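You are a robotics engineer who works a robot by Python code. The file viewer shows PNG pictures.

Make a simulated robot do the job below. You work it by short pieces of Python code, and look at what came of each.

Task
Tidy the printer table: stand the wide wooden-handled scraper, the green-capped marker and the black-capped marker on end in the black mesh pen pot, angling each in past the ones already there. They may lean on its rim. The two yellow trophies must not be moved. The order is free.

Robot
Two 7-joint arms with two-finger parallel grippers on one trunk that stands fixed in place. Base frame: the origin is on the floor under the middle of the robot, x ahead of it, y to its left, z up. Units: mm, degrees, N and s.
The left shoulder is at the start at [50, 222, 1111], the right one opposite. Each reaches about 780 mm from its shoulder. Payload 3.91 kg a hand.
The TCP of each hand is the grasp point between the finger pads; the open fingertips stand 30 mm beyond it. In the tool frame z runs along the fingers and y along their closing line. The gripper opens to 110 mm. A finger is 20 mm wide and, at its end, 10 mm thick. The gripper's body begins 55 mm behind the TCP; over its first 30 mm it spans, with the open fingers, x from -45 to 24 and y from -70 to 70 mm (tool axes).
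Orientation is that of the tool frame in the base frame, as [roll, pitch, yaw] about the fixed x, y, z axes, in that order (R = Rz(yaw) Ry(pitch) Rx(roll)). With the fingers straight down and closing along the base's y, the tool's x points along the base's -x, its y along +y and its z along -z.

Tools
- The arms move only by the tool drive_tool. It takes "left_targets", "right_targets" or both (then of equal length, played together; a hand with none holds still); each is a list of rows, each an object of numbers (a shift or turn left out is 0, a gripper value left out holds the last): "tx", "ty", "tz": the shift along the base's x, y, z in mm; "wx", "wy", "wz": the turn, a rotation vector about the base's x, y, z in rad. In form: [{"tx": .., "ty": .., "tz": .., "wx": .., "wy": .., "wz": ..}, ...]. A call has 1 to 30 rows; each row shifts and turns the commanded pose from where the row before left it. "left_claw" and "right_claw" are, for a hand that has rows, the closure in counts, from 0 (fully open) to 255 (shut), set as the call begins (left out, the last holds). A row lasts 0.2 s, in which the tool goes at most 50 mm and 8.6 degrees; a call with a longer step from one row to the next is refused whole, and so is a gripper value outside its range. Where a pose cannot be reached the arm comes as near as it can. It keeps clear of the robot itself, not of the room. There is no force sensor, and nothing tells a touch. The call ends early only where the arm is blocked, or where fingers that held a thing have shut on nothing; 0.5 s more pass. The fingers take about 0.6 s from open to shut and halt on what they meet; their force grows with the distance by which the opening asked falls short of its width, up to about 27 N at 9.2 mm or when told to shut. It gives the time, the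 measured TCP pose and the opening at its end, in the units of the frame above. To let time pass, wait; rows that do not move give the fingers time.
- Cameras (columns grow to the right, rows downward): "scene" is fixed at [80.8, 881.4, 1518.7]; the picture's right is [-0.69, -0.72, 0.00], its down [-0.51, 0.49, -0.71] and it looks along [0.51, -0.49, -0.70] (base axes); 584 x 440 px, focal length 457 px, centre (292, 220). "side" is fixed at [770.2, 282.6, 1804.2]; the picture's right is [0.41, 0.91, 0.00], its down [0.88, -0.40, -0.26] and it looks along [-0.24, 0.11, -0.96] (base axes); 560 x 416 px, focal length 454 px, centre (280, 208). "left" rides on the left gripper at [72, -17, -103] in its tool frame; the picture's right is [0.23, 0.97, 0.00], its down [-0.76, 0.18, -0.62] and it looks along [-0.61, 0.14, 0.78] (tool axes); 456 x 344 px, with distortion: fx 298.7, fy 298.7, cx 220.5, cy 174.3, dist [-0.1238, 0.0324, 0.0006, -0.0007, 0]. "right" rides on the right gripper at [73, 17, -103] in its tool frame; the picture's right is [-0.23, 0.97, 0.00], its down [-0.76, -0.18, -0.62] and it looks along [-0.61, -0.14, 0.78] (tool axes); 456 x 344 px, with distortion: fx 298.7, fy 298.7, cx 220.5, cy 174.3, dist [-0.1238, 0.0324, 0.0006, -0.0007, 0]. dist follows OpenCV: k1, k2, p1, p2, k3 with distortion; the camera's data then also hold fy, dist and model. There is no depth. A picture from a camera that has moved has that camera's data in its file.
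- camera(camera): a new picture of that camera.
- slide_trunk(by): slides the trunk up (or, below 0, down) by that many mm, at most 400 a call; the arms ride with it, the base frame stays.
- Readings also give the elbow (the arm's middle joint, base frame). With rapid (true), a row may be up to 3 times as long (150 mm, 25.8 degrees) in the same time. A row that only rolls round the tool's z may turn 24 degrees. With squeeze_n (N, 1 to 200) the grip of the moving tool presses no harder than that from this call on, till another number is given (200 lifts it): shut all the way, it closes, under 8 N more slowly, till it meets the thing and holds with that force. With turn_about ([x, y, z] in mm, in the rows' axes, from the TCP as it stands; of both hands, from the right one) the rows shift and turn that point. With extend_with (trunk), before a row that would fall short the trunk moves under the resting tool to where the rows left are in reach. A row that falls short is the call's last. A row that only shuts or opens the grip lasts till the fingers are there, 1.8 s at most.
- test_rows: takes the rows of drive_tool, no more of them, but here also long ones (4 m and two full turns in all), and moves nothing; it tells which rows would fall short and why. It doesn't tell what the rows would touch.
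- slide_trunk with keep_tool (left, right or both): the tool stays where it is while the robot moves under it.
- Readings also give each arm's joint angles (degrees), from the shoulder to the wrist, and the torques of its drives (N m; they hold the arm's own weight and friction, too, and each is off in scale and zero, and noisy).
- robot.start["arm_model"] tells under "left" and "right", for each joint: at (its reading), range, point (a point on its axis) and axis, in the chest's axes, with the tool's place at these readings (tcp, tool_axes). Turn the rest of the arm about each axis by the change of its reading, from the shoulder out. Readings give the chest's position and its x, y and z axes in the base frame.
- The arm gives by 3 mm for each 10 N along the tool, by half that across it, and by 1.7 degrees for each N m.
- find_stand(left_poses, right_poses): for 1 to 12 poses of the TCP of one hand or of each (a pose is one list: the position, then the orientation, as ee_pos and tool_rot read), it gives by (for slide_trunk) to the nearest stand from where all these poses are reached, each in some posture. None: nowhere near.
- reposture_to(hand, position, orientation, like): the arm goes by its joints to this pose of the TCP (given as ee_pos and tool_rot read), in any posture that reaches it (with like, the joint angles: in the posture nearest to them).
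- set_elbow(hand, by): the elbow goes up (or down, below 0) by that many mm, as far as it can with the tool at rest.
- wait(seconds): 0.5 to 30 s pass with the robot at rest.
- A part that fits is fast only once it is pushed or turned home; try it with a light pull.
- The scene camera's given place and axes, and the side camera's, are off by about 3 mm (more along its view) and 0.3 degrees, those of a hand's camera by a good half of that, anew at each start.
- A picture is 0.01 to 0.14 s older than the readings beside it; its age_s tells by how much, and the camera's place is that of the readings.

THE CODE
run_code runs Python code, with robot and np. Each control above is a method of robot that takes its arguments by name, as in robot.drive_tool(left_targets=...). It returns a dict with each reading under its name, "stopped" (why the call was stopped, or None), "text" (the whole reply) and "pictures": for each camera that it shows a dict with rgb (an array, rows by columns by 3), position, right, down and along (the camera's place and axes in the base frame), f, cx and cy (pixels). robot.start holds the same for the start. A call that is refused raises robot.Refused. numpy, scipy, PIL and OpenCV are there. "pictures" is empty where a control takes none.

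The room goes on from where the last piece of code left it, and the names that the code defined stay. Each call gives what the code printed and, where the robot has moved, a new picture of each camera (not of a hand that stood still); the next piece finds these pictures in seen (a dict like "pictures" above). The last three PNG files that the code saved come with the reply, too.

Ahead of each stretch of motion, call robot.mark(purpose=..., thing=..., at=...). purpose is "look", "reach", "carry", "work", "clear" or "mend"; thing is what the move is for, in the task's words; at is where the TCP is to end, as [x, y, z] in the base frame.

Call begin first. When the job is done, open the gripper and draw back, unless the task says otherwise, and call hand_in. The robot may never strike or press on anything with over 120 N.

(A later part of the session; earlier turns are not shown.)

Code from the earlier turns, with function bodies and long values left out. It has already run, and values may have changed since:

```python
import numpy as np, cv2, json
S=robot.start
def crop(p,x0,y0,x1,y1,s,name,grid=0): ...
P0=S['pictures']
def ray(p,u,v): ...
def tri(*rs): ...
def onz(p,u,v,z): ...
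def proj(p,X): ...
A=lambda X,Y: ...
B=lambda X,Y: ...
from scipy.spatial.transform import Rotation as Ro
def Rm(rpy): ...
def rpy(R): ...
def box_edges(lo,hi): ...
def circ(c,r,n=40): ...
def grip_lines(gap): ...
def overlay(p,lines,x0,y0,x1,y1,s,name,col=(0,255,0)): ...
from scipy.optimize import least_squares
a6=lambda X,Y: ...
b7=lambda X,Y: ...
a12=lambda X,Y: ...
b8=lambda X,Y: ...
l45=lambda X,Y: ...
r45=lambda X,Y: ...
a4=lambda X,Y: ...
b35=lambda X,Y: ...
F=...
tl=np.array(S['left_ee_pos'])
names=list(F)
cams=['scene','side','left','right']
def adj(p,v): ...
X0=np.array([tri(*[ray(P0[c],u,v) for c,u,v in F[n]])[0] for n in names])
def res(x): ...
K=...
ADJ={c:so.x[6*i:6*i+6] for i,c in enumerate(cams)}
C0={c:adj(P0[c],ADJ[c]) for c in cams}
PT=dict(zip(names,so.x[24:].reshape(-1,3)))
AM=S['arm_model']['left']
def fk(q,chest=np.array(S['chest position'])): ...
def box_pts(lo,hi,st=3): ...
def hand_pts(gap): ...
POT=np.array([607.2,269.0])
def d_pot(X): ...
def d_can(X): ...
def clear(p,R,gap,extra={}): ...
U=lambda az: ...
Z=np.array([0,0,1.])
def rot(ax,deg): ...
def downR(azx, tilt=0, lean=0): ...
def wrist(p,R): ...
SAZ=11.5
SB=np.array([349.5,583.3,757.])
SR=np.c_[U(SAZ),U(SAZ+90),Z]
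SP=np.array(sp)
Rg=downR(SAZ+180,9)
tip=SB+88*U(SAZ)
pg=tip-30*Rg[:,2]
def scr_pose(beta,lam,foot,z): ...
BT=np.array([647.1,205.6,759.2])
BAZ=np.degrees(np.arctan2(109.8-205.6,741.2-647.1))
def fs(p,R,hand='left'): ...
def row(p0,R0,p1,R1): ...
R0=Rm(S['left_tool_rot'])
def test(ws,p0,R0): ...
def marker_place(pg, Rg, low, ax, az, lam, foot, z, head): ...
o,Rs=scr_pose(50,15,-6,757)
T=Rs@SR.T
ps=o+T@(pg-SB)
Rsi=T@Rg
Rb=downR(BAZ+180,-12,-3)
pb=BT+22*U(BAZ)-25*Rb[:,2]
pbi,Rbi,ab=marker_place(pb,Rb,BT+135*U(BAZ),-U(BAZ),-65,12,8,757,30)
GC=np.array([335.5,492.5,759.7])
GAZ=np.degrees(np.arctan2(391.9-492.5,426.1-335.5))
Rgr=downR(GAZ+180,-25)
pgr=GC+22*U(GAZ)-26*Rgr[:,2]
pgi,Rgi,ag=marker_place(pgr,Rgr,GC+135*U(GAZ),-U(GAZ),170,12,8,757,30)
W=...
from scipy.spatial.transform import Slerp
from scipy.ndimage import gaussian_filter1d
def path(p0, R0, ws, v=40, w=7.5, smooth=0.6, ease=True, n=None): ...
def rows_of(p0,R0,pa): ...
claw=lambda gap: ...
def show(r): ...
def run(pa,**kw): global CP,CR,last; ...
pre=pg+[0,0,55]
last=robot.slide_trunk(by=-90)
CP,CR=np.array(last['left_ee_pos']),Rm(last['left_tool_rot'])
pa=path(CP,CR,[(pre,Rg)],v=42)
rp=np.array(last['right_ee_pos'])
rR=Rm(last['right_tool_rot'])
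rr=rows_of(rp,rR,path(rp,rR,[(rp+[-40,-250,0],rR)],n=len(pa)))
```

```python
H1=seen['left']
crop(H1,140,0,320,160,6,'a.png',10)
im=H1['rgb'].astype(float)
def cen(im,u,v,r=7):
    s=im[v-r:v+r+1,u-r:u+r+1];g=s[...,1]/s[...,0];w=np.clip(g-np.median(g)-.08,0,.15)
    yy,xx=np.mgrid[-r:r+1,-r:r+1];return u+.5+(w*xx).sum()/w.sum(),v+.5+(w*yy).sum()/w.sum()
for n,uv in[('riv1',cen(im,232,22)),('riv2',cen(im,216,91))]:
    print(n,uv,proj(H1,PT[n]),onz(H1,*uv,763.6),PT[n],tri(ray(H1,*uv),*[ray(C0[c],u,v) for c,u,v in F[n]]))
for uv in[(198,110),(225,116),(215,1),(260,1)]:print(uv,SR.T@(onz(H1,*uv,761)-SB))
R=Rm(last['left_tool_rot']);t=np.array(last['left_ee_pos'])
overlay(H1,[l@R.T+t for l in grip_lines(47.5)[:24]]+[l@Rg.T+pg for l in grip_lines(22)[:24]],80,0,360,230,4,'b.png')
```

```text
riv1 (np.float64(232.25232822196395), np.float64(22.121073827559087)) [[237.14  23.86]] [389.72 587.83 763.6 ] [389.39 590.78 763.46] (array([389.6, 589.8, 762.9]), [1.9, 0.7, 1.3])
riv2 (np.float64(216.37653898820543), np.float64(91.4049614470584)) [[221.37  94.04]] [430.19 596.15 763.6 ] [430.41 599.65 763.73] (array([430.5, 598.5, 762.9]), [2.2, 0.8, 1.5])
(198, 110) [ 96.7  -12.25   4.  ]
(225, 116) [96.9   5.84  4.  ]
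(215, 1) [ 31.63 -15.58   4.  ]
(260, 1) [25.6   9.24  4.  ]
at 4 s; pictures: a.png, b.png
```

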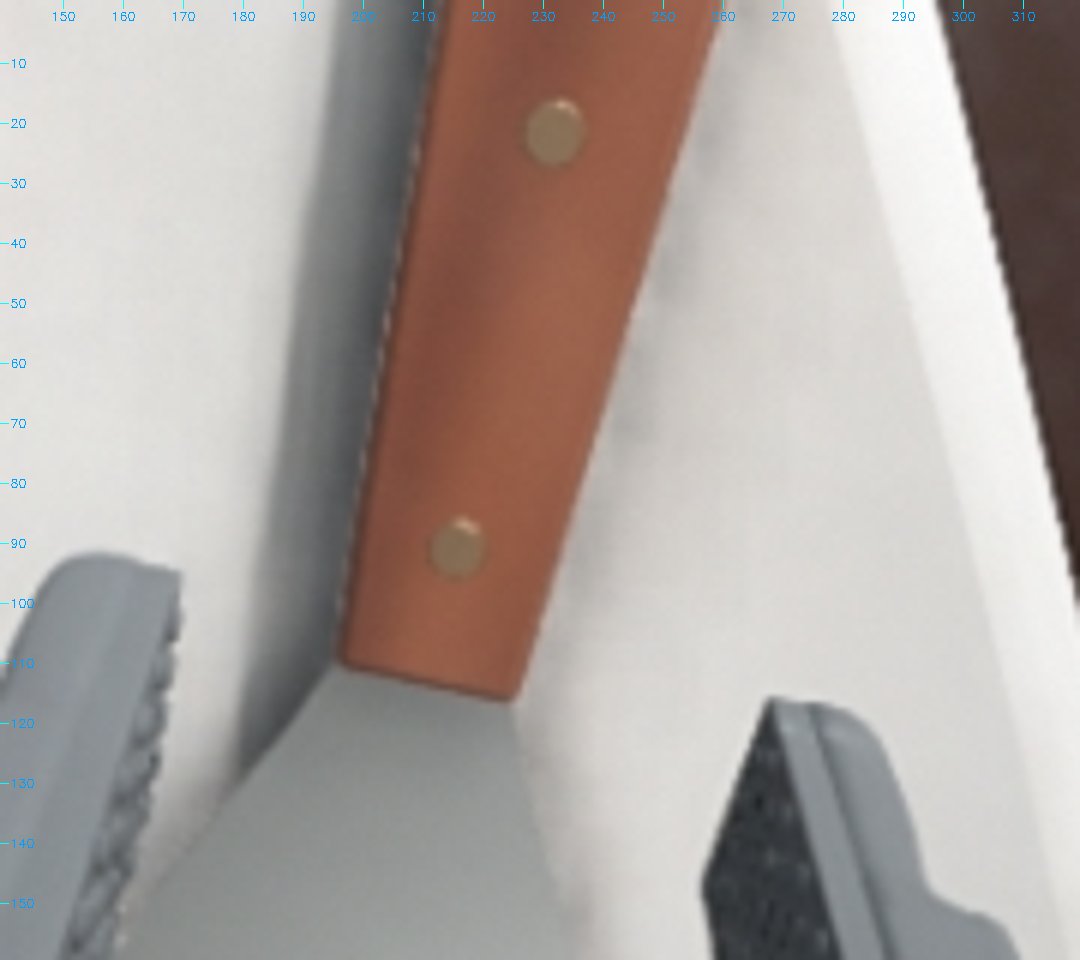

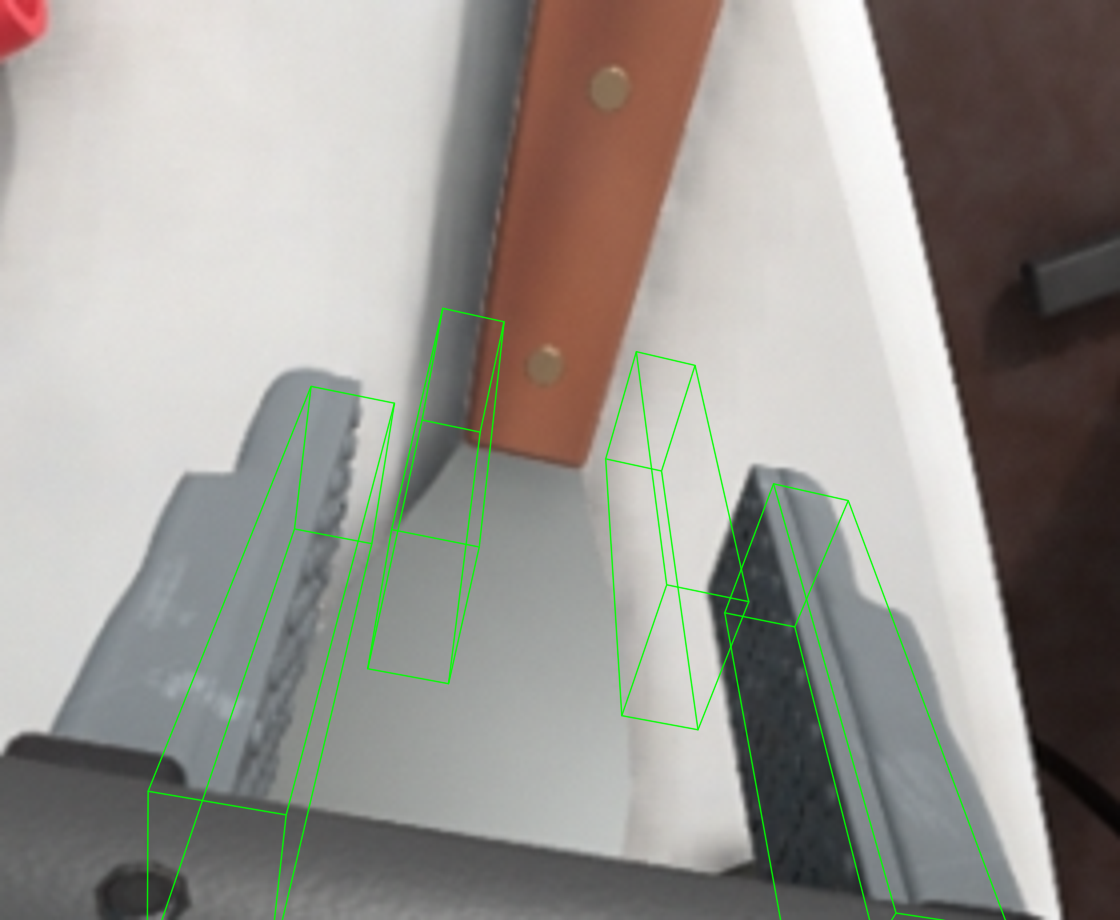

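```python
def cax(p):return np.c_[p['right'],p['down'],p['along']]
A0=cax(P0['left']);LC=np.r_[A0.T@ADJ['left'][:3],A0.T@ADJ['left'][3:]]
def fixl(p,lc=None):
    lc=LC if lc is None else lc
    A_=cax(p);return adj(p,np.r_[A_@lc[:3],A_@lc[3:]])
R1h,t1h=R,t
# joint refit with the new picture and the finger corners
h6=lambda X,Y:('H1',140+X/6,Y/6)
F['riv1'].append(h6(554,133));F['riv2'].append(h6(458,549))
K+=[(R1h@[10,-24.3,30]+t1h,h6(181,571)),(R1h@[10,24.3,30]+t1h,h6(770,697)),(R1h@[-10,24.3,30]+t1h,h6(701,890))]
LP={'left':P0['left'],'H1':H1}
def res(x):
    C={c:adj(P0[c],x[6*i:6*i+6]) for i,c in enumerate(cams)};X=x[24:].reshape(-1,3);r=[]
    for k,p in LP.items():C[k]=fixl(p,x[12:18])
    for i,c in enumerate(cams):
        s=1 if i<2 else .6
        r+=list(x[6*i:6*i+3]/(3*s))+list(x[6*i+3:6*i+6]/(.25*s))
    for n,P in zip(names,X):
        for c,u,v in F[n]: r+=list((proj(C[c],P)[0]-[u,v])/(.45 if c in('scene','side') else .9))
    for P,(c,u,v) in K: r+=list((proj(C[c],P)[0]-[u,v])/.7)
    return np.array(r)
so=least_squares(res,np.r_[np.zeros(24),X0.ravel()]);print(so.cost,so.x[:24].reshape(4,6))
LC=so.x[12:18];ADJ={c:so.x[6*i:6*i+6] for i,c in enumerate(cams)}
def fix(p,c):return fixl(p) if c=='left' else adj(p,ADJ[c])
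C0={c:fix(P0[c],c) for c in cams};PT=dict(zip(names,so.x[24:].reshape(-1,3)))
for n in names:print(n,PT[n])
Hc=fixl(H1)
for uv in[(196,110),(225.5,116.5),(214,1),(260,1)]:print(uv,SR.T@(onz(Hc,*uv,761)-SB))
for n in('riv1','riv2','bl1','bl2'):print(n,SR.T@(PT[n]-SB))
for XY in[(782,372),(870,370),(825,366)]:print('butt',SR.T@(onz(C0['left'],*l45(*XY)[1:],752)-SB))
overlay(Hc,[l@R.T+t for l in grip_lines(47.5)[:24]]+[l@Rg.T+pg for l in grip_lines(22)[:24]],80,0,360,230,4,'b.png')
```

```text
13.797484816659248 [[ 2.09 -1.33  1.66  0.04 -0.05  0.17]
 [-0.84 -1.51 -2.25 -0.19 -0.09  0.01]
 [ 2.88  2.08  0.71 -0.12  0.08  0.06]
 [ 0.62 -0.37 -0.31 -0.03 -0.02 -0.01]]
glabel [395.79 428.32 767.15]
gcap [335.96 493.16 761.74]
gtail [426.42 392.72 756.76]
riv1 [390.5  591.74 763.05]
riv2 [431.35 600.23 763.29]
bl1 [553.44 583.85 755.69]
bl2 [538.07 663.28 756.68]
blabel [679.13 173.12 766.04]
btail [648.17 205.42 759.36]
bcap [741.91 109.97 760.3 ]
rim [607.89 269.06 842.88]
foot1 [609.82 565.36 753.48]
foot2 [542.95 479.54 753.01]
cantop [728.89 255.   919.01]
dtail [553.03 300.95 755.83]
(196, 110) [98.92 -9.85  4.  ]
(225.5, 116.5) [99.13  9.98  4.  ]
(214, 1) [ 33.49 -12.45   4.  ]
(260, 1) [27.32 12.99  4.  ]
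riv1 [41.86  0.09  6.05]
riv2 [83.58  0.27  6.29]
bl1 [199.96 -40.12  -1.31]
bl2 [200.73  40.78  -0.32]
butt [  0.46 -13.54  -5.  ]
butt [-1.39 12.23 -5.  ]
butt [-2.04 -1.53 -5.  ]
at 4 s; pictures: b.png
```

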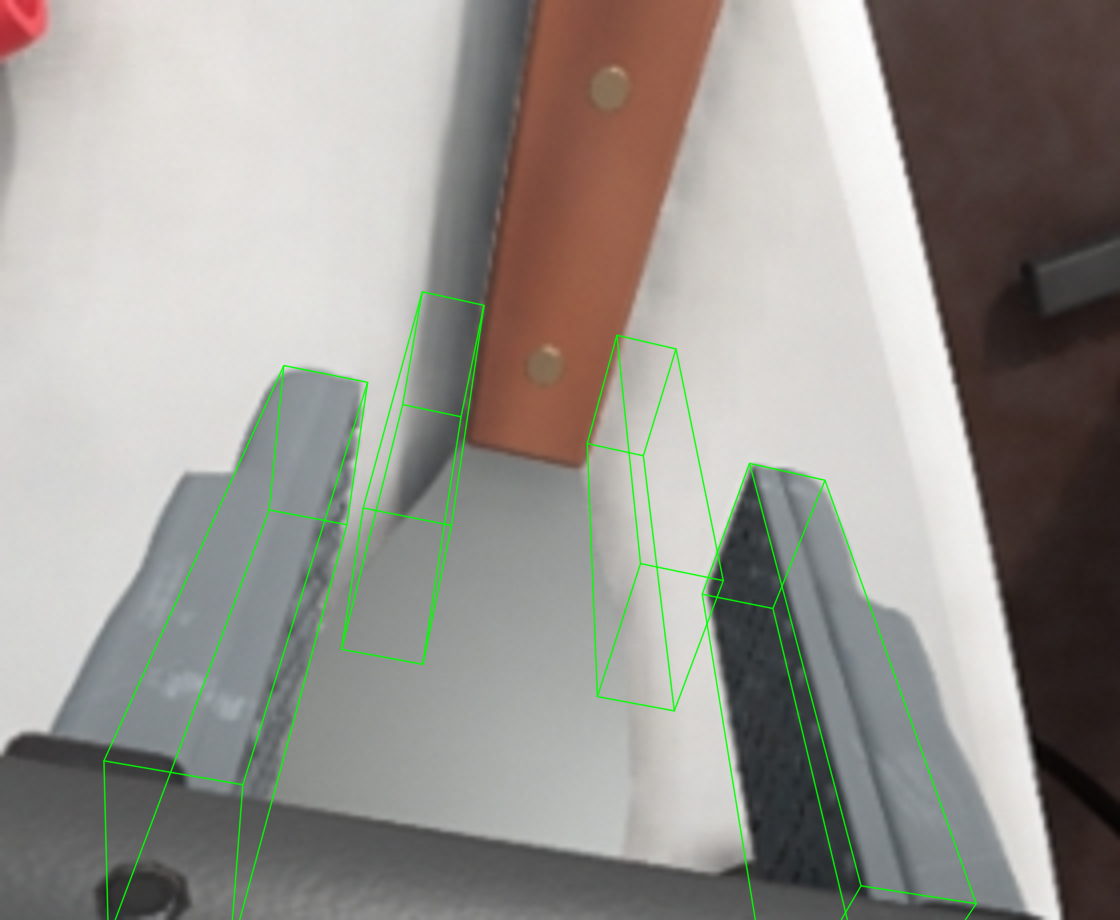

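```python
POT=PT['rim'][:2].copy();CAN=PT['cantop'][:2].copy()
pg2=pg-1.0*U(SAZ)+[0,0,.3]
robot.mark(purpose='reach',thing='wide wooden-handled scraper',at=[float(x) for x in pg2])
run([(pg2+[0,0,h],Rg) for h in(32,12,3,0)])
run([(CP,CR)],left_claw=255)
```

```text
NOT RUN left hand would fall short: row 2, 4 (row 2: joint 1, 5 at its end (1 is at the shoulder); short by 21.0 mm and 0.0 degrees; another posture of the arm reaches the last pose; with extend_with the robot looks for a place from which the rows are in reach)
{'stopped': None, 'time_s': 4.3, 'left_ee_pos': [440.8, 603.0, 837.1], 'left_tool_rot': [180.0, -9.2, -168.3], 'left_finger_gap': 0.1, 'left_joint angles': [-66.9, 130.6, 15.2, 34.7, 143.5, -84.1, -20.8], 'left_joint torques': [11.39, 5.01, 1.73, -4.8, 0.0, -0.23, -0.06], 'left_elbow': [237.3, 446.9, 1082.9], 'chest position': [-0.1, -0.5, 1020.4]}
rows 1 err [ 0.47  1.22 -0.83] [-0.04  0.2   0.2 ]
at 4 s; pictures: scene, left, side
```

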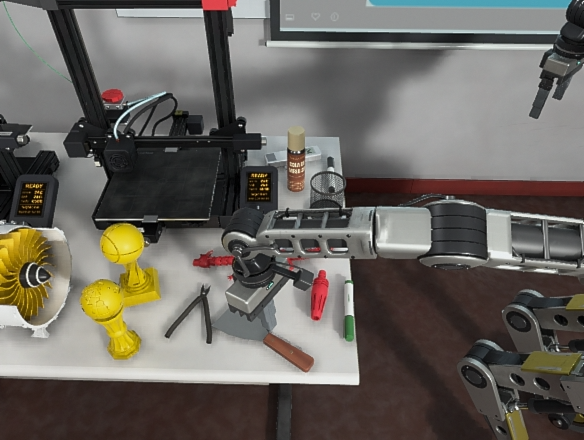

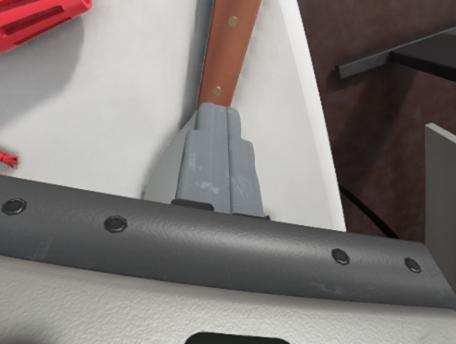

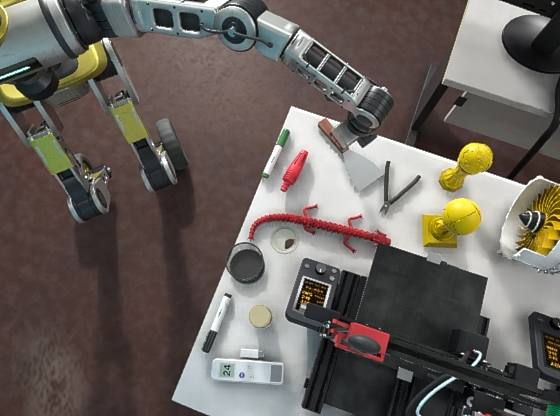

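```python
def run(pa,**kw):
    global CP,CR,last
    rows=rows_of(CP,CR,pa)
    t=robot.test_rows(left_targets=rows,**{k:v for k,v in kw.items() if k=='right_targets'})['text']
    if 'every row is in reach' not in t: raise RuntimeError('NOT RUN '+t)
    last=robot.drive_tool(left_targets=rows,**kw);show(last)
    if last['stopped']:
        CP,CR=np.array(last['left_ee_pos']),Rm(last['left_tool_rot']);raise RuntimeError(last['text'])
    CP,CR=pa[-1];e=np.array(last['left_ee_pos'])-CP
    print('rows',len(rows),'err',e,np.degrees(Ro.from_matrix(Rm(last['left_tool_rot'])@CR.T).as_rotvec()))
    if np.linalg.norm(e)>4: raise RuntimeError('off target')
    return last
RG=np.array(AM['range'])
AX=np.array([np.array(a)/np.linalg.norm(a) for a in AM['axis']]);PP=np.array(AM['point']);Q0=np.array(AM['at'])
KK=[np.array([[0,-a[2],a[1]],[a[2],0,-a[0]],[-a[1],a[0],0]]) for a in AX]
def fkj(q,cz):
    Rr=np.eye(3);t=np.array([0,0,cz],float);pts=[];axs=[]
    for i in range(7):
        pts.append(Rr@PP[i]+t);axs.append(Rr@AX[i]);th=np.radians(q[i]-Q0[i])
        Rj=np.eye(3)+np.sin(th)*KK[i]+(1-np.cos(th))*KK[i]@KK[i]
        t=Rr@(PP[i]-Rj@PP[i])+t;Rr=Rr@Rj
    p=Rr@np.array(AM['tcp'])+t;pts=np.array(pts);axs=np.array(axs)
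    return p,Rr@np.array(AM['tool_axes']).T,pts,np.r_[np.cross(axs,p-pts).T,200*axs.T]
def ik(p,R,q,cz,it=60,centre=True):
    q=np.array(q,float)
    for k in range(it):
        pp,RR,pts,J=fkj(q,cz);e=np.r_[p-pp,200*Ro.from_matrix(R@RR.T).as_rotvec()]
        Ji=J.T@np.linalg.inv(J@J.T+25*np.eye(6));dq=np.degrees(Ji@e)
        if centre and k<it-8:
            g=np.exp(-(q-RG[:,0])/12)-np.exp(-(RG[:,1]-q)/12);n=np.linalg.svd(J)[2][-1]
            dq+=n*np.clip(8*(n@g),-2,2)
        q+=dq*min(1,15/max(abs(dq).max(),1e-9))
    return q,np.linalg.norm(e),pts[3]
def sim(W,q,cz,p0,R0,dz=0):
    for i,(p,R) in enumerate(W):
        mm=999
        for pp,RR in path(p0,R0,[(p,R)],ease=False):
            q,e,el=ik(pp,RR,q,cz,it=20);m=np.minimum(q-RG[:,0],RG[:,1]-q)
            if m.min()<mm:mm=m.min();j=m.argmin()+1
        print(i,q.round(0),'err %.1f'%e,'margin %.0f j%d'%(mm,j),el.round(0));p0,R0=p,R
qn=last['left_joint angles']
print(fkj(qn,1020.4)[0],last['left_ee_pos'])
for cz in(900,840):
    print('same branch',cz);sim(W[1:],qn,cz,CP,CR)
for q in([80,45,-40,35,30,-80,-20],[80,45,-40,35,-120,80,160],[110,45,-120,35,100,-80,-20]):
    q,e,el=ik(CP,CR,q,1020,it=100);print('other',q,e,el);sim(W[1:],q,1020,CP,CR)
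```

```text
[440.8  601.92 836.63] [440.8, 603.0, 837.1]
same branch 900
0 [-60. 130.  21.  32. 136. -93. -20.] err 0.0 margin 6 j1 [232. 444. 981.]
1 [ -68.  138.   26.    4.  135. -111.  -31.] err 2.5 margin -2 j1 [255. 421. 984.]
2 [ -89.  164.  -53.  -60.  181. -101.   60.] err 0.0 margin -70 j4 [332. 319. 891.]
3 [ -97.  158.  -72.  -72.  191. -102.   81.] err 0.0 margin -74 j4 [317. 350. 863.]
4 [ -95.  164.  -68.  -79.  189. -116.   80.] err 0.0 margin -81 j4 [329. 322. 867.]
5 [ -79.  186.    6.  -19.  180. -109.  -39.] err 0.0 margin -83 j4 [344. 189. 939.]
6 [-89. 182.  15. -13. 171. -93. -46.] err 0.0 margin -38 j2 [347. 204. 885.]
7 [ -76.  186.    9.  -15.  178. -108.  -39.] err 0.0 margin -39 j2 [342. 188. 952.]
8 [ -88.  162.  -64.  -76.  185.  -94. -128.] err 0.0 margin -78 j4 [327. 333. 899.]
9 [ -91.  152.  -87.  -85.  190.  -90. -105.] err 0.0 margin -87 j4 [303. 380. 894.]
10 [ -92.  155.  -83.  -98.  189. -106. -106.] err 0.0 margin -100 j4 [312. 365. 890.]
11 [ -54.  169.   97.  -80.   70. -102. -134.] err 0.0 margin -105 j4 [ 288.  258. 1077.]
12 [ -39.  157.  124.  -85.   48.  -72. -129.] err 0.0 margin -87 j4 [ 219.  321. 1125.]
13 [-10. 147. 142. -78.   6. -74. -95.] err 0.0 margin -85 j4 [  77.  375. 1155.]
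14 [ -17.  184.  185.  -99. -100.  -32.  -57.] err 0.0 margin -101 j4 [ 119.  201. 1189.]
15 [ -37.  185.  186. -100. -125.  -43.  -27.] err 0.0 margin -103 j4 [ 211.  200. 1150.]
same branch 840
0 [ -62.  135.   23.   18.  135. -104.  -26.] err 0.0 margin 4 j1 [248. 428. 926.]
1 [ -53.  138.   21.   18.  134. -110.  -26.] err 21.1 margin 5 j6 [265. 405. 935.]
2 [ -83.  169.  -48.  -52.  178. -100.   53.] err 0.0 margin -62 j4 [338. 295. 863.]
3 [ -94.  161.  -63.  -69.  187. -105.   71.] err 0.0 margin -71 j4 [325. 336. 814.]
4 [ -91.  167.  -61.  -76.  185. -118.   70.] err 0.0 margin -78 j4 [336. 305. 826.]
5 [-57. 182.  20.  15. 169. -97. -37.] err 8.8 margin -78 j4 [324. 192. 954.]
6 [-76. 177.  75.   8. 111. -90. -40.] err 0.6 margin -34 j2 [341. 218. 906.]
7 [ -63.  183.   84.    4.  105. -105.  -36.] err 13.7 margin -36 j2 [314. 227. 978.]
8 [ -84.  166.  -56.  -70.  182.  -94. -137.] err 0.0 margin -72 j4 [335. 308. 856.]
9 [ -91.  154.  -74.  -84.  188.  -92. -117.] err 0.0 margin -86 j4 [308. 372. 831.]
10 [ -90.  157.  -72.  -96.  188. -108. -118.] err 0.0 margin -98 j4 [317. 354. 835.]
11 [ -53.  170.   87.  -73.   73. -113. -130.] err 0.0 margin -100 j4 [ 287.  256. 1017.]
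12 [ -38.  164.  116.  -82.   51.  -83. -126.] err 0.0 margin -84 j4 [ 222.  289. 1074.]
13 [ -8. 150. 143. -71.   7. -84. -92.] err 0.0 margin -81 j4 [  70.  362. 1103.]
14 [-12. 185. 184. -92. -79. -30. -80.] err 0.0 margin -94 j4 [  94.  198. 1134.]
15 [ -28.  184.  186.  -98. -113.  -37.  -42.] err 0.0 margin -100 j4 [ 172.  202. 1111.]
other [  84.61   59.71  -74.83   35.68   77.76 -102.65  -13.53] 2.760090767634748e-13 [ 216.55  469.42 1009.52]
0 [ 79.  59. -80.  34.  84. -95. -14.] err 0.0 margin 16 j6 [218. 467. 992.]
1 [  93.   60.  -87.   35.   84. -103.  -14.] err 0.0 margin 12 j6 [ 217.  469. 1030.]
2 [ 104.   31. -106.   82.   38.  -95.  100.] err 0.0 margin 16 j6 [ 309.  358. 1078.]
3 [  94.   27. -113.   85.   34.  -95.  115.] err 0.0 margin 20 j6 [ 323.  343. 1031.]
4 [ 102.   22. -116.   95.   44. -104.  123.] err 0.0 margin 11 j6 [ 328.  317. 1070.]
5 [101.  21. -96.  53.  99. -82. -14.] err 0.0 margin 16 j6 [ 330.  310. 1072.]
6 [ 86.  14. -95.  30.  97. -72. -30.] err 0.0 margin 28 j4 [343. 275. 999.]
7 [101.  21. -94.  53.  99. -84. -14.] err 0.0 margin 31 j6 [ 330.  309. 1075.]
8 [ 114.   26. -121.   97.   32.  -90.  -81.] err 0.0 margin 23 j6 [ 307.  335. 1122.]
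9 [  94.   30. -117.   97.   14.  -92.  -76.] err 0.0 margin 23 j6 [ 316.  356. 1031.]
10 [  95.   28. -115.  111.   17. -108.  -73.] err 0.0 margin 7 j6 [ 321.  345. 1037.]
11 [102. 103. -96. 102. 107. -79. -50.] err 0.0 margin 7 j6 [   3.  517. 1008.]
12 [  94.  102. -105.  100.  108.  -64.  -56.] err 0.0 margin 42 j3 [   7.  517. 1012.]
13 [ 97. 103. -89. 101. 109. -82. -49.] err 0.0 margin 33 j6 [   5.  517. 1015.]
14 [ 111.   50. -110.  122.   26.  -93.  -71.] err 0.0 margin 18 j6 [ 244.  439. 1089.]
15 [  93.   45. -113.  113.   11.  -90.  -61.] err 0.0 margin 23 j6 [ 273.  421. 1025.]
other [  82.84   59.41  -70.34   35.64 -105.26  103.58  166.2 ] 4.544900596618241e-13 [ 217.18  468.81 1005.75]
0 [  77.   59.  -73.   34. -101.   96.  166.] err 0.0 margin 6 j7 [218. 466. 986.]
1 [  90.   60.  -79.   35. -101.  105.  166.] err 0.0 margin 5 j7 [ 218.  469. 1023.]
2 [  55.    6.  -21.   82. -216.   97.  227.] err 0.0 margin -55 j7 [305. 247. 867.]
3 [  39.    2.  -20.   85. -224.   89.  236.] err 0.0 margin -64 j7 [252. 227. 801.]
4 [  40.    3.  -31.   95. -224.  105.  236.] err 0.0 margin -64 j7 [256. 225. 804.]
5 [  78.   12.  -39.   53. -131.  106.  160.] err 0.0 margin -58 j7 [341. 271. 976.]
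6 [  76.   11.  -52.   30. -124.   83.  147.] err 0.0 margin 14 j7 [339. 264. 959.]
7 [  85.   16.  -56.   52. -115.  100.  164.] err 0.0 margin 8 j7 [ 340.  291. 1007.]
8 [ 118.   23. -126.   97. -144.   87.  103.] err 0.0 margin 13 j7 [ 303.  324. 1140.]
9 [ 106.   23. -134.   97. -155.   88.  116.] err 0.0 margin 9 j5 [ 323.  325. 1082.]
10 [ 110.   18. -133.  111. -148.  101.  123.] err 0.0 margin 11 j5 [ 324.  302. 1106.]
11 [101. 103. -96. 102. -72.  79. 130.] err 0.0 margin 14 j6 [   3.  517. 1009.]
12 [  93.  102. -104.  100.  -72.   63.  124.] err 0.0 margin 43 j4 [   7.  517. 1013.]
13 [ 95. 103. -87. 101. -71.  81. 130.] err 0.0 margin 34 j6 [   4.  517. 1017.]
14 [ 119.   48. -119.  122. -151.   91.  114.] err 0.0 margin 13 j5 [ 241.  432. 1113.]
15 [ 109.   38. -133.  113. -161.   86.  132.] err 0.0 margin 3 j5 [ 286.  393. 1086.]
other [  98.58   59.45 -109.4    35.68  100.22  -95.36  -13.41] 2.830431658301131e-13 [ 216.66  468.89 1038.39]
0 [  90.   59. -107.   34.  102.  -89.  -14.] err 0.0 margin 23 j6 [ 222.  466. 1014.]
1 [ 101.   59. -108.   35.   98.  -99.  -14.] err 0.0 margin 16 j6 [ 217.  468. 1047.]
2 [ 106.   30. -110.   82.   40.  -94.  102.] err 0.0 margin 21 j6 [ 308.  356. 1087.]
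3 [  95.   27. -114.   85.   35.  -95.  116.] err 0.0 margin 20 j6 [ 323.  341. 1034.]
4 [ 102.   22. -117.   95.   45. -104.  124.] err 0.0 margin 11 j6 [ 328.  316. 1072.]
5 [101.  21. -96.  53.  99. -82. -14.] err 0.0 margin 16 j6 [ 330.  310. 1072.]
6 [ 86.  14. -95.  30.  97. -72. -30.] err 0.0 margin 28 j4 [343. 275. 999.]
7 [101.  21. -94.  53.  99. -84. -14.] err 0.0 margin 31 j6 [ 330.  309. 1075.]
8 [ 114.   26. -121.   97.   32.  -90.  -81.] err 0.0 margin 23 j6 [ 307.  335. 1122.]
9 [  94.   30. -117.   97.   14.  -92.  -76.] err 0.0 margin 23 j6 [ 316.  356. 1031.]
10 [  95.   28. -115.  111.   17. -108.  -73.] err 0.0 margin 7 j6 [ 321.  345. 1037.]
11 [102. 103. -96. 102. 107. -79. -50.] err 0.0 margin 7 j6 [   3.  517. 1008.]
12 [  94.  102. -105.  100.  108.  -64.  -56.] err 0.0 margin 42 j3 [   7.  517. 1012.]
13 [ 97. 103. -89. 101. 109. -82. -49.] err 0.0 margin 33 j6 [   5.  517. 1015.]
14 [ 111.   50. -110.  122.   26.  -93.  -71.] err 0.0 margin 18 j6 [ 244.  439. 1089.]
15 [  93.   45. -113.  113.   11.  -90.  -61.] err 0.0 margin 23 j6 [ 273.  421. 1025.]
at 4 s; pictures: none, as the robot has not moved
```

```python
qn=np.array(last['left_joint angles'])
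for qt in([98.6,59.4,-109.4,35.7,100.2,-95.4,-13.4],[84.6,59.7,-74.8,35.7,77.8,-102.6,-13.5]):
    for s in np.linspace(0,1,7):
        p,R,_,_=fkj(qn+(np.array(qt)-qn)*s,1020.4);print(p.round(0),R[:,2],np.linalg.norm(p-CP).round(0))
for off in([-150,-30,0],[-170,-60,0],[-200,-60,0],[-160,-120,0],[-150,-30,-25],[-200,-100,-25],[-180,-200,0]):
    print(off,test([(CP+off,CR),(CP+[0,0,-10],CR),(pg2,Rg)]+W[2:8],CP,CR))
```

```text
[441. 602. 837.] [-0.16 -0.03 -0.99] 1.0
[320. 717. 917.] [-0.09  0.05 -0.99] 185.0
[203. 757. 885.] [-0.07 -0.05 -1.  ] 287.0
[170. 733. 794.] [-0.06 -0.22 -0.97] 304.0
[229. 679. 726.] [-0.11 -0.34 -0.93] 252.0
[337. 628. 736.] [-0.17 -0.29 -0.94] 148.0
[441. 601. 839.] [-0.15 -0.03 -0.99] 1.0
[441. 602. 837.] [-0.16 -0.03 -0.99] 1.0
[331. 709. 916.] [-0.1   0.05 -0.99] 172.0
[223. 752. 898.] [-0.09 -0.02 -1.  ] 271.0
[183. 741. 822.] [-0.09 -0.17 -0.98] 293.0
[228. 697. 756.] [-0.13 -0.27 -0.95] 246.0
[330. 645. 754.] [-0.17 -0.24 -0.95] 145.0
[441. 602. 838.] [-0.15 -0.03 -0.99] 1.0
[-150, -30, 0] left hand would fall short: row 3, 5, 6, 7, 8, 9 (row 3: joint 1, 5 at its end (1 is at the shoulder); short by 34.0 mm and 0.0 degrees; another posture of the arm reaches the last pose; with extend_with the robot looks for a place from which the rows are in reach)
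[-170, -60, 0] left hand would fall short: row 3, 5, 6, 7, 8, 9 (row 3: joint 1, 5 at its end (1 is at the shoulder); short by 34.0 mm and 0.0 degrees; another posture of the arm reaches the last pose; with extend_with the robot looks for a place from which the rows are in reach)
[-200, -60, 0] left hand would fall short: row 3, 5, 6, 7, 8, 9 (row 3: joint 1 at its end (1 is at the shoulder); short by 41.0 mm and 0.0 degrees; another posture of the arm reaches the last pose; with extend_with the robot looks for a place from which the rows are in reach)
[-160, -120, 0] left hand would fall short: row 3, 5, 6, 7, 8, 9 (row 3: joint 1, 5 at its end (1 is at the shoulder); short by 34.0 mm and 0.0 degrees; another posture of the arm reaches the last pose; with extend_with the robot looks for a place from which the rows are in reach)
[-150, -30, -25] left hand would fall short: row 3, 5, 6, 7, 8, 9 (row 3: joint 1, 5 at its end (1 is at the shoulder); short by 34.0 mm and 0.0 degrees; another posture of the arm reaches the last pose; with extend_with the robot looks for a place from which the rows are in reach)
[-200, -100, -25] left hand would fall short: row 3, 5, 6, 7, 8, 9 (row 3: joint 1 at its end (1 is at the shoulder); short by 41.0 mm and 0.0 degrees; another posture of the arm reaches the last pose; with extend_with the robot looks for a place from which the rows are in reach)
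[-180, -200, 0] left hand would fall short: row 3, 5, 6, 7, 8, 9 (row 3: joint 1, 5 at its end (1 is at the shoulder); short by 34.0 mm and 0.0 degrees; another posture of the arm reaches the last pose; with extend_with the robot looks for a place from which the rows are in reach)
at 4 s; pictures: scene, side
```

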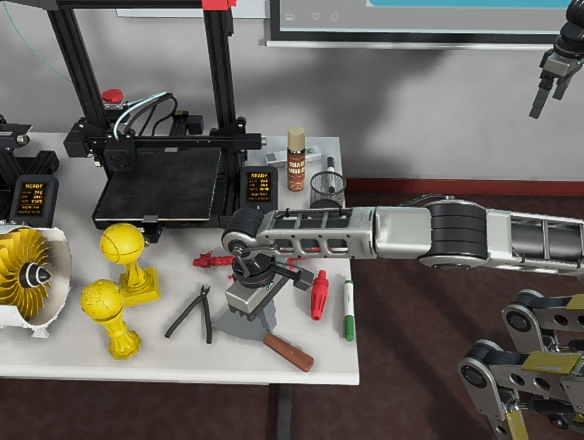

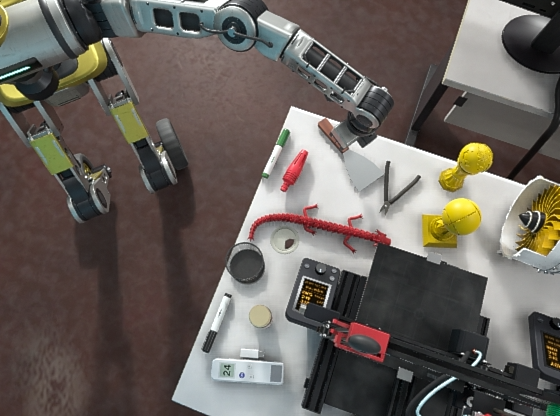

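```python
def fam(p,R,q,cz,steps=25,d=3):
    q,e,el=ik(p,R,q,cz,it=30,centre=False);out=[(q,el)]
    for sg in(1,-1):
        qq=q.copy();n0=sg*np.linalg.svd(fkj(q,cz)[3])[2][-1]
        for _ in range(steps):
            n=np.linalg.svd(fkj(qq,cz)[3])[2][-1];n*=np.sign(n@n0);n0=n
            qq,e,el=ik(p,R,qq+d*n,cz,it=4,centre=False)
            if np.minimum(qq-RG[:,0],RG[:,1]-qq).min()>0:out.append((qq,el))
    return sorted(out,key=lambda a:a[1][2])
def jline(qa,qb,cz=1020.4):
    P=np.array([fkj(qa+(qb-qa)*s,cz)[0] for s in np.linspace(0,1,15)])
    L=P[0]+np.linspace(0,1,15)[:,None]*(P[-1]-P[0])
    return P[:,2].min().round(0),np.linalg.norm(P-L,axis=1).max().round(0)
tg=fam(pg+[0,0,85],Rg,[98.6,59.4,-109.4,35.7,100.2,-95.4,-13.4],1020.4,10,4)[::5]
for q,el in tg:print('target',q.round(0),el.round(0))
for off in([-80,-10,30],[-120,-20,30],[-160,-30,30]):
    for qa,el in fam(CP+off,CR,[-40,110,10,70,130,-90,-10],1020.4,15,4)[::6]:
        print(off,qa.round(0),el.round(0),[tuple(map(int,jline(qa,qb))) for qb,_ in tg])
```

```text
target [  90.   59.  -78.   35.   78. -106.  -14.] [ 219.  468. 1025.]
target [  96.   60.  -94.   35.   88. -102.  -14.] [ 217.  469. 1038.]
target [ 102.   59. -110.   35.   99.  -99.  -14.] [ 217.  467. 1051.]
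target [ 108.   57. -125.   35.  109.  -96.  -15.] [ 219.  464. 1063.]
target [ 113.   55. -140.   35.  121.  -92.  -16.] [ 223.  459. 1076.]
[-80, -10, 30] [-54. 101.  52.  68.  96. -99.  -2.] [ 114.  512. 1052.] [(761, 155), (749, 158), (734, 164), (717, 177), (698, 196)]
[-80, -10, 30] [-41. 104.  33.  68. 102. -95.  -3.] [ 115.  509. 1071.] [(766, 150), (753, 154), (738, 161), (721, 173), (702, 192)]
[-80, -10, 30] [-32. 109.  15.  68. 112. -89.  -4.] [ 121.  501. 1098.] [(769, 153), (756, 158), (740, 166), (723, 178), (704, 194)]
[-80, -10, 30] [-29. 118.  -0.  68. 125. -81.  -9.] [ 135.  486. 1132.] [(769, 168), (755, 175), (738, 184), (720, 195), (700, 209)]
[-80, -10, 30] [-31. 127. -13.  68. 140. -74. -15.] [ 157.  463. 1161.] [(767, 189), (752, 198), (735, 208), (716, 220), (695, 234)]
[-80, -10, 30] [-35. 136. -24.  68. 156. -69. -24.] [ 185.  436. 1179.] [(763, 211), (748, 222), (731, 234), (712, 246), (691, 260)]
[-120, -20, 30] [ -19.   90.   25.   80.   90. -105.    2.] [  71.  520. 1025.] [(778, 96), (766, 107), (752, 123), (736, 144), (718, 170)]
[-120, -20, 30] [  -3.   91.    8.   80.   91. -104.    2.] [  70.  520. 1029.] [(790, 82), (778, 94), (764, 111), (748, 131), (730, 156)]
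[-120, -20, 30] [ -1. 100.  -5.  80. 101. -95.   1.] [  70.  515. 1071.] [(788, 92), (774, 102), (759, 117), (742, 135), (723, 158)]
[-120, -20, 30] [ -7. 112. -13.  80. 115. -84.  -3.] [  83.  500. 1123.] [(781, 117), (766, 126), (749, 139), (730, 155), (710, 176)]
[-120, -20, 30] [-14. 123. -20.  80. 130. -74.  -9.] [ 106.  477. 1165.] [(775, 143), (758, 153), (740, 166), (721, 181), (701, 199)]
[-120, -20, 30] [-22. 132. -28.  80. 146. -67. -18.] [ 137.  449. 1194.] [(771, 167), (753, 179), (734, 193), (713, 207), (692, 224)]
[-160, -30, 30] [  60.  100.  -58.   90.   95. -101.    4.] [  27.  518. 1046.] [(842, 30), (827, 42), (811, 58), (794, 78), (777, 100)]
[-160, -30, 30] [ 41. 102. -45.  90. 100. -96.   3.] [  28.  516. 1068.] [(823, 48), (807, 61), (791, 79), (773, 99), (756, 122)]
[-160, -30, 30] [ 23. 108. -35.  90. 107. -89.   1.] [  33.  509. 1102.] [(805, 71), (788, 84), (770, 101), (752, 121), (733, 144)]
[-160, -30, 30] [  8. 117. -32.  90. 118. -78.  -3.] [  50.  492. 1148.] [(791, 99), (773, 111), (754, 127), (734, 146), (714, 168)]
[-160, -30, 30] [ -4. 127. -34.  90. 132. -69. -10.] [  79.  467. 1189.] [(780, 125), (761, 138), (742, 153), (721, 171), (700, 192)]
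[-160, -30, 30] [-14. 136. -38.  90. 147. -61. -20.] [ 114.  438. 1216.] [(773, 149), (753, 163), (733, 178), (711, 196), (690, 216)]
at 4 s; pictures: none, as the robot has not moved
```

```python
Aw=CP+[-155,-30,0]
robot.mark(purpose='mend',thing='arm posture for the wide wooden-handled scraper',at=[float(x) for x in Aw])
run(path(CP,CR,[(Aw,CR)],v=42),left_claw=claw(46))
last=robot.set_elbow(hand='left',by=float(1022-last['left_elbow'][2]));show(last);print(last['text'])
print(test([(pg2+[0,0,40],Rg),(pg2,Rg)]+W[2:],CP,CR))
```

```text
{'stopped': None, 'time_s': 5.9, 'left_ee_pos': [284.1, 569.8, 835.8], 'left_tool_rot': [179.9, -9.1, -168.4], 'left_finger_gap': 46.1, 'left_joint angles': [-3.1, 119.5, -31.0, 90.2, 123.4, -69.3, -4.8], 'left_joint torques': [5.11, 12.3, 4.27, -3.09, 0.06, -0.24, -0.08], 'left_elbow': [74.6, 486.9, 1155.6], 'chest position': [-0.1, -0.5, 1020.7]}
rows 5 err [-1.23 -1.98 -2.13] [0.08 0.12 0.08]
{'stopped': None, 'time_s': 8.5, 'left_ee_pos': [284.0, 570.0, 835.7], 'left_tool_rot': [179.9, -9.3, -168.4], 'left_finger_gap': 46.1, 'left_joint angles': [79.2, 97.5, -80.3, 90.1, 92.0, -98.3, 4.4], 'left_joint torques': [4.11, 2.62, 6.0, -0.16, 0.03, -0.14, -0.04], 'left_elbow': [32.4, 520.6, 1026.5], 'chest position': [0.1, 0.6, 1021.4]}
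time_s: 8.5
left_ee_pos: [284.0, 570.0, 835.7]
left_tool_rot: [179.9, -9.3, -168.4]
left_finger_gap: 46.1
left_joint angles: [79.2, 97.5, -80.3, 90.1, 92.0, -98.3, 4.4]
left_joint torques: [4.11, 2.62, 6.0, -0.16, 0.03, -0.14, -0.04]
left_elbow: [32.4, 520.6, 1026.5]
right_ee_pos: [360.5, -201.2, 984.9]
right_tool_rot: [-180.0, 0.0, -180.0]
right_finger_gap: 110.1
right_joint angles: [110.0, 52.7, -82.4, 115.5, -68.2, 105.5, -113.4]
right_joint torques: [7.41, -0.82, 8.06, -1.91, 0.03, 0.02, -0.09]
right_elbow: [232.9, -444.9, 1090.0]
trunk travel left (down, up): [-263.0, 220.0]
chest position: [0.1, 0.6, 1021.4]
chest axes: [[1.0, 0.0, 0.0], [0.0, 1.0, 0.0], [0.0, 0.0, 1.0]]
every row is in reach
at 8 s; pictures: scene, left, side
```

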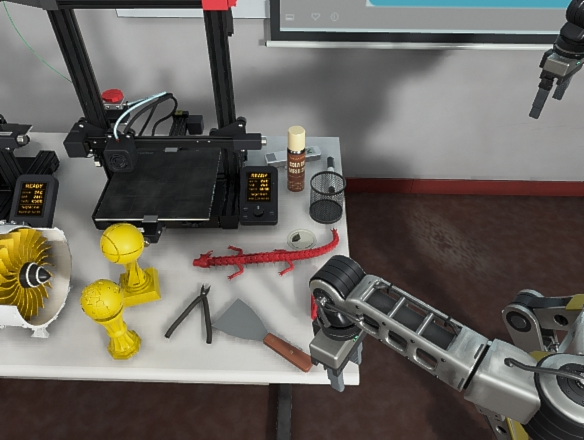

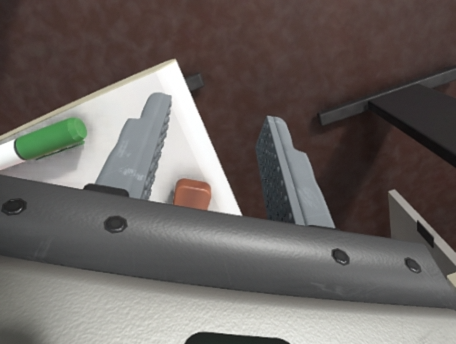

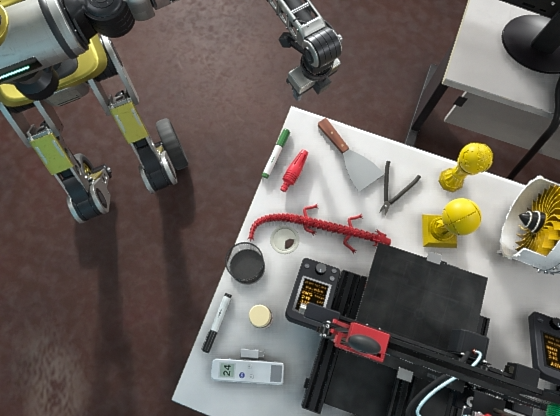

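```python
H2=seen['left']
def sync():
    global CP,CR
    CP,CR=np.array(last['left_ee_pos']),Rm(last['left_tool_rot'])
sync()
robot.mark(purpose='reach',thing='wide wooden-handled scraper',at=[float(x) for x in pg2])
pa=path(CP,CR,[(pg2+[0,0,38]-20*U(SAZ),Rg),(pg2+[0,0,15],Rg)],v=[38,25])
tt=test(pa+[(pg2,Rg)]+W[2:],CP,CR);print(tt);assert 'every row' in tt
run(pa,left_claw=claw(40));sync()
run(path(CP,CR,[(pg2,Rg)],n=2))
```

```text
every row is in reach
{'stopped': None, 'time_s': 10.0, 'left_ee_pos': [440.8, 602.9, 799.7], 'left_tool_rot': [-179.7, -8.8, -168.4], 'left_finger_gap': 39.9, 'left_joint angles': [82.2, 59.3, -81.9, 33.9, 84.7, -96.2, -13.9], 'left_joint torques': [11.05, 1.73, 2.88, 0.54, -0.11, -0.06, 0.02], 'left_elbow': [220.0, 470.6, 1002.9], 'chest position': [-0.0, 0.6, 1021.3]}
rows 6 err [1.45 1.32 1.47] [-0.25 -0.26  0.15]
{'stopped': None, 'time_s': 11.0, 'left_ee_pos': [438.5, 600.3, 782.8], 'left_tool_rot': [179.8, -9.1, -168.9], 'left_finger_gap': 39.9, 'left_joint angles': [79.7, 59.4, -81.6, 35.1, 85.0, -94.2, -13.4], 'left_joint torques': [11.82, 2.52, 3.11, -0.01, -0.17, -0.24, -0.06], 'left_elbow': [217.4, 470.7, 994.5], 'chest position': [0.1, 0.6, 1021.3]}
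rows 2 err [-0.85 -1.28 -0.43] [ 0.17  0.14 -0.43]
at 11 s; pictures: scene, left, side
```

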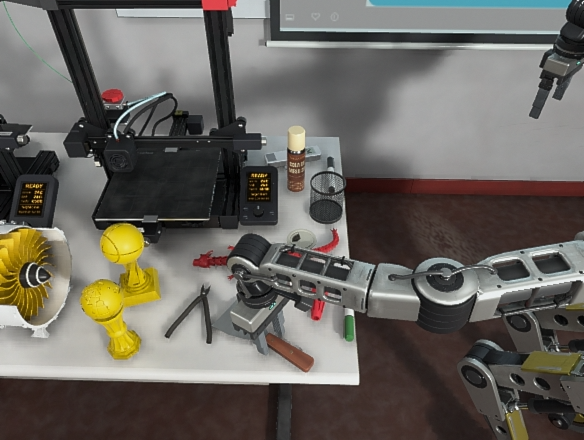

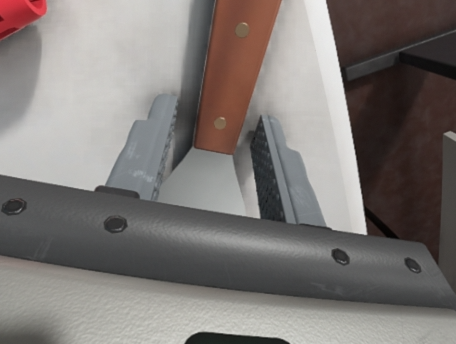

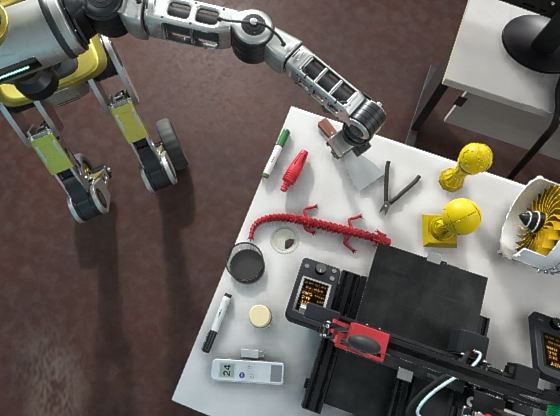

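```python
H3=seen['left']
run([(CP,CR)],left_claw=255)
H4=robot.camera(camera='left')['pictures']['left']
Rm4,t4=Rm(last['left_tool_rot']),np.array(last['left_ee_pos'])
im=H3['rgb'].astype(float)
for n,uv in[('riv1',cen(im,242,30,9)),('riv2',cen(im,220,123,9))]:
    print(n,uv,tri(ray(fixl(H3),*uv),ray(fixl(H1),*F[n][-1][1:])),onz(fixl(H3),*uv,763.2),PT[n])
crop(H4,120,0,340,220,4,'a.png',20)
```

```text
{'stopped': None, 'time_s': 11.5, 'left_ee_pos': [438.6, 600.2, 782.8], 'left_tool_rot': [179.8, -9.1, -168.9], 'left_finger_gap': 21.9, 'left_joint angles': [79.7, 59.3, -81.6, 34.9, 85.0, -94.3, -13.5], 'left_joint torques': [11.76, 2.45, 2.97, -0.12, -0.12, -0.23, -0.08], 'left_elbow': [216.9, 468.2, 993.9], 'chest position': [0.1, 0.6, 1021.3]}
rows 1 err [-0.75 -1.38 -0.43] [ 0.17  0.14 -0.43]
riv1 (np.float64(241.8987236618413), np.float64(29.804571660077247)) (array([390.4, 589.9, 789.7]), [0.3, 0.3]) [390.46 593.19 763.2 ] [390.5  591.74 763.05]
riv2 (np.float64(220.26548472588848), np.float64(123.19172064850264)) (array([429.8, 600.1, 769.1]), [0.7, 0.7]) [431.38 601.75 763.2 ] [431.35 600.23 763.29]
at 12 s; pictures: scene, left, side, a.png
```

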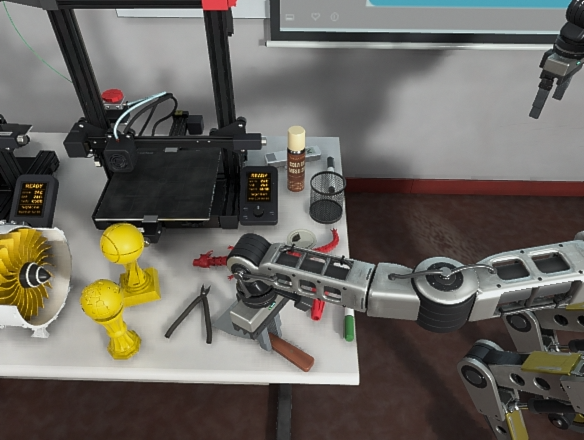

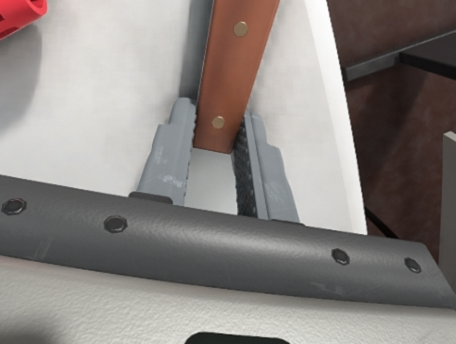

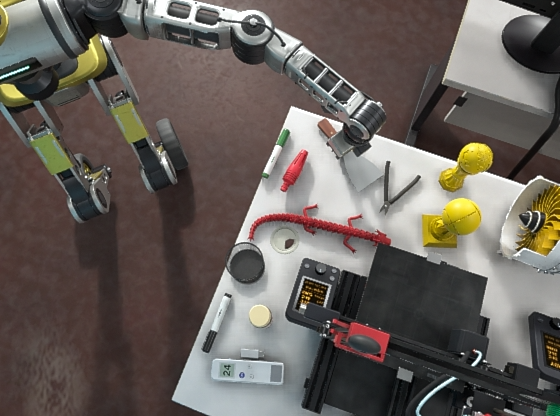

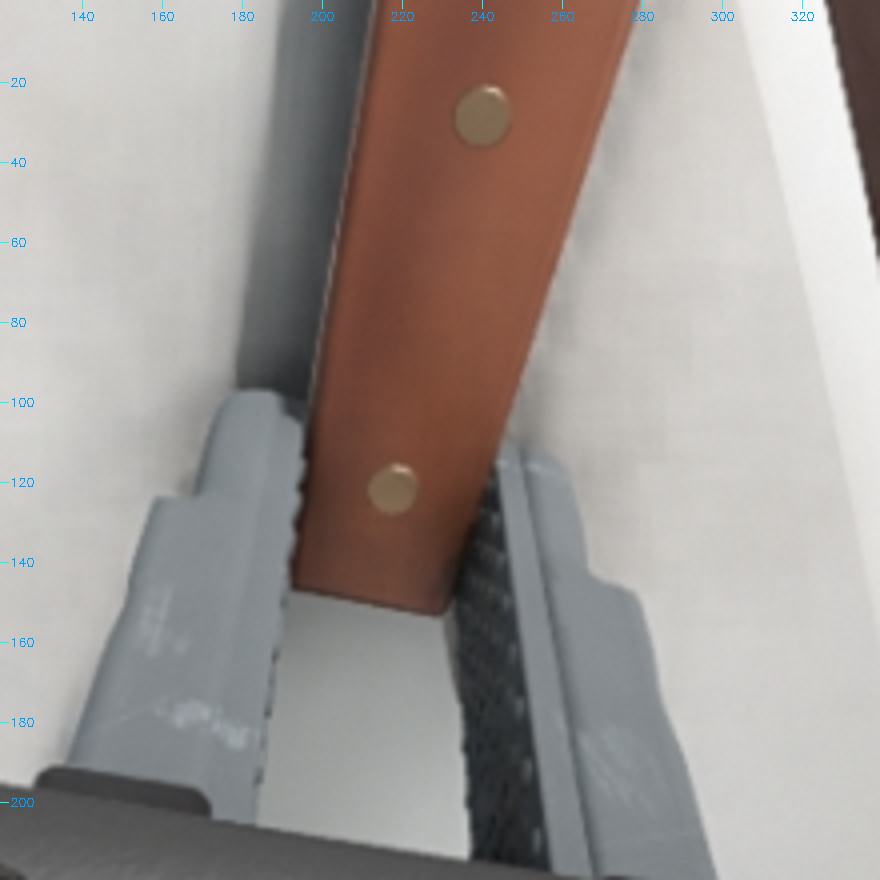

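```python
SRt=Rg.T@SR;SOt=Rm4.T@(SB-t4);SOt[1]=0;print(SOt)
def scr_tcp(beta,lam,foot,z):
    o,Rs=scr_pose(beta,lam,foot,z);R=Rs@SRt.T;return o-R@SOt,R
ps,Rsi=scr_tcp(52,15,-6,757);pp,Rp=scr_tcp(52,15,0,868)
print(clear(ps,Rsi,28)['fing'])
l1=CP-4*U(SAZ)+[0,0,10]
pa=[(l1,CR)]+path(l1,CR,[(CP-15*U(SAZ)+[0,0,70],CR),(pp+[-25,45,18],rot(Z,-4)@Rp),(pp,Rp)],v=36,w=7.5,smooth=.8)
for p,R in pa:
    X=(SP@SRt.T+SOt)@R.T+p;c=clear(p,R,22)
    print(p.round(0),'butt',(R@SOt+p).round(0),'tip',((SRt@[200,0,0]+SOt)@R.T+p).round(0),'pot',d_pot(X).min().round(0),min(v['pot'] for v in c.values()),'tab',min(v['tab'] for v in c.values()))
assert min(d_pot((SP@SRt.T+SOt)@R.T+p).min() for p,R in pa)>15
tt=test(pa+[(ps,Rsi)]+W[5:],CP,CR);print(tt);assert 'every row' in tt
robot.mark(purpose='carry',thing='wide wooden-handled scraper',at=[float(x) for x in ps])
run(pa)
```

```text
[85.46  0.   39.82]
{'pot': 2.2, 'can': 66.3, 'tab': 79.9}
[435. 601. 793.] butt [347. 583. 767.] tip [543. 623. 767.] pot 279.0 270.3 tab 12.0
[433. 600. 809.] butt [344. 582. 783.] tip [540. 622. 784.] pot 278.0 271.0 tab 28.3
[431. 594. 839.] butt [342. 575. 811.] tip [538. 617. 815.] pot 274.0 270.3 tab 57.4
[436. 579. 859.] butt [350. 559. 825.] tip [544. 606. 843.] pot 262.0 259.3 tab 77.6
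[448. 556. 872.] butt [367. 535. 829.] tip [556. 588. 867.] pot 244.0 239.2 tab 90.4
[461. 532. 883.] butt [386. 509. 831.] tip [567. 569. 890.] pot 224.0 217.9 tab 100.2
[475. 507. 894.] butt [406. 485. 834.] tip [578. 548. 914.] pot 206.0 198.4 tab 110.4
[488. 483. 905.] butt [427. 460. 837.] tip [587. 527. 937.] pot 188.0 179.0 tab 121.2
[502. 458. 916.] butt [448. 437. 841.] tip [594. 504. 960.] pot 170.0 159.3 tab 132.4
[516. 433. 927.] butt [471. 415. 846.] tip [600. 481. 983.] pot 142.0 139.6 tab 144.2
[529. 409. 938.] butt [493. 393. 852.] tip [ 606.  457. 1004.] pot 113.0 120.5 tab 156.5
[543. 384. 949.] butt [516. 372. 859.] tip [ 610.  431. 1025.] pot 83.0 107.0 tab 169.3
[556. 359. 959.] butt [539. 351. 867.] tip [ 613.  405. 1045.] pot 56.0 101.3 tab 182.5
[570. 335. 969.] butt [562. 331. 875.] tip [ 616.  378. 1062.] pot 36.0 103.1 tab 190.3
[584. 309. 973.] butt [582. 309. 878.] tip [ 622.  350. 1070.] pot 31.0 105.5 tab 183.2
[599. 282. 967.] butt [600. 283. 873.] tip [ 633.  323. 1066.] pot 27.0 100.7 tab 173.6
[607. 268. 962.] butt [608. 269. 868.] tip [ 640.  310. 1061.] pot 30.0 96.2 tab 168.3
every row is in reach
{'stopped': None, 'time_s': 15.4, 'left_ee_pos': [606.6, 268.1, 961.4], 'left_tool_rot': [179.4, 65.9, -128.6], 'left_finger_gap': 21.9, 'left_joint angles': [91.2, 30.0, -88.4, 84.8, 25.3, -106.3, 94.6], 'left_joint torques': [14.91, 0.93, 5.9, 0.27, -1.04, 0.03, -0.04], 'left_elbow': [319.9, 356.2, 1026.2], 'chest position': [0.1, 0.6, 1021.4]}
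rows 17 err [-0.3   0.31 -0.87] [ 0.07  0.25 -0.05]
at 15 s; pictures: scene, left, side
```

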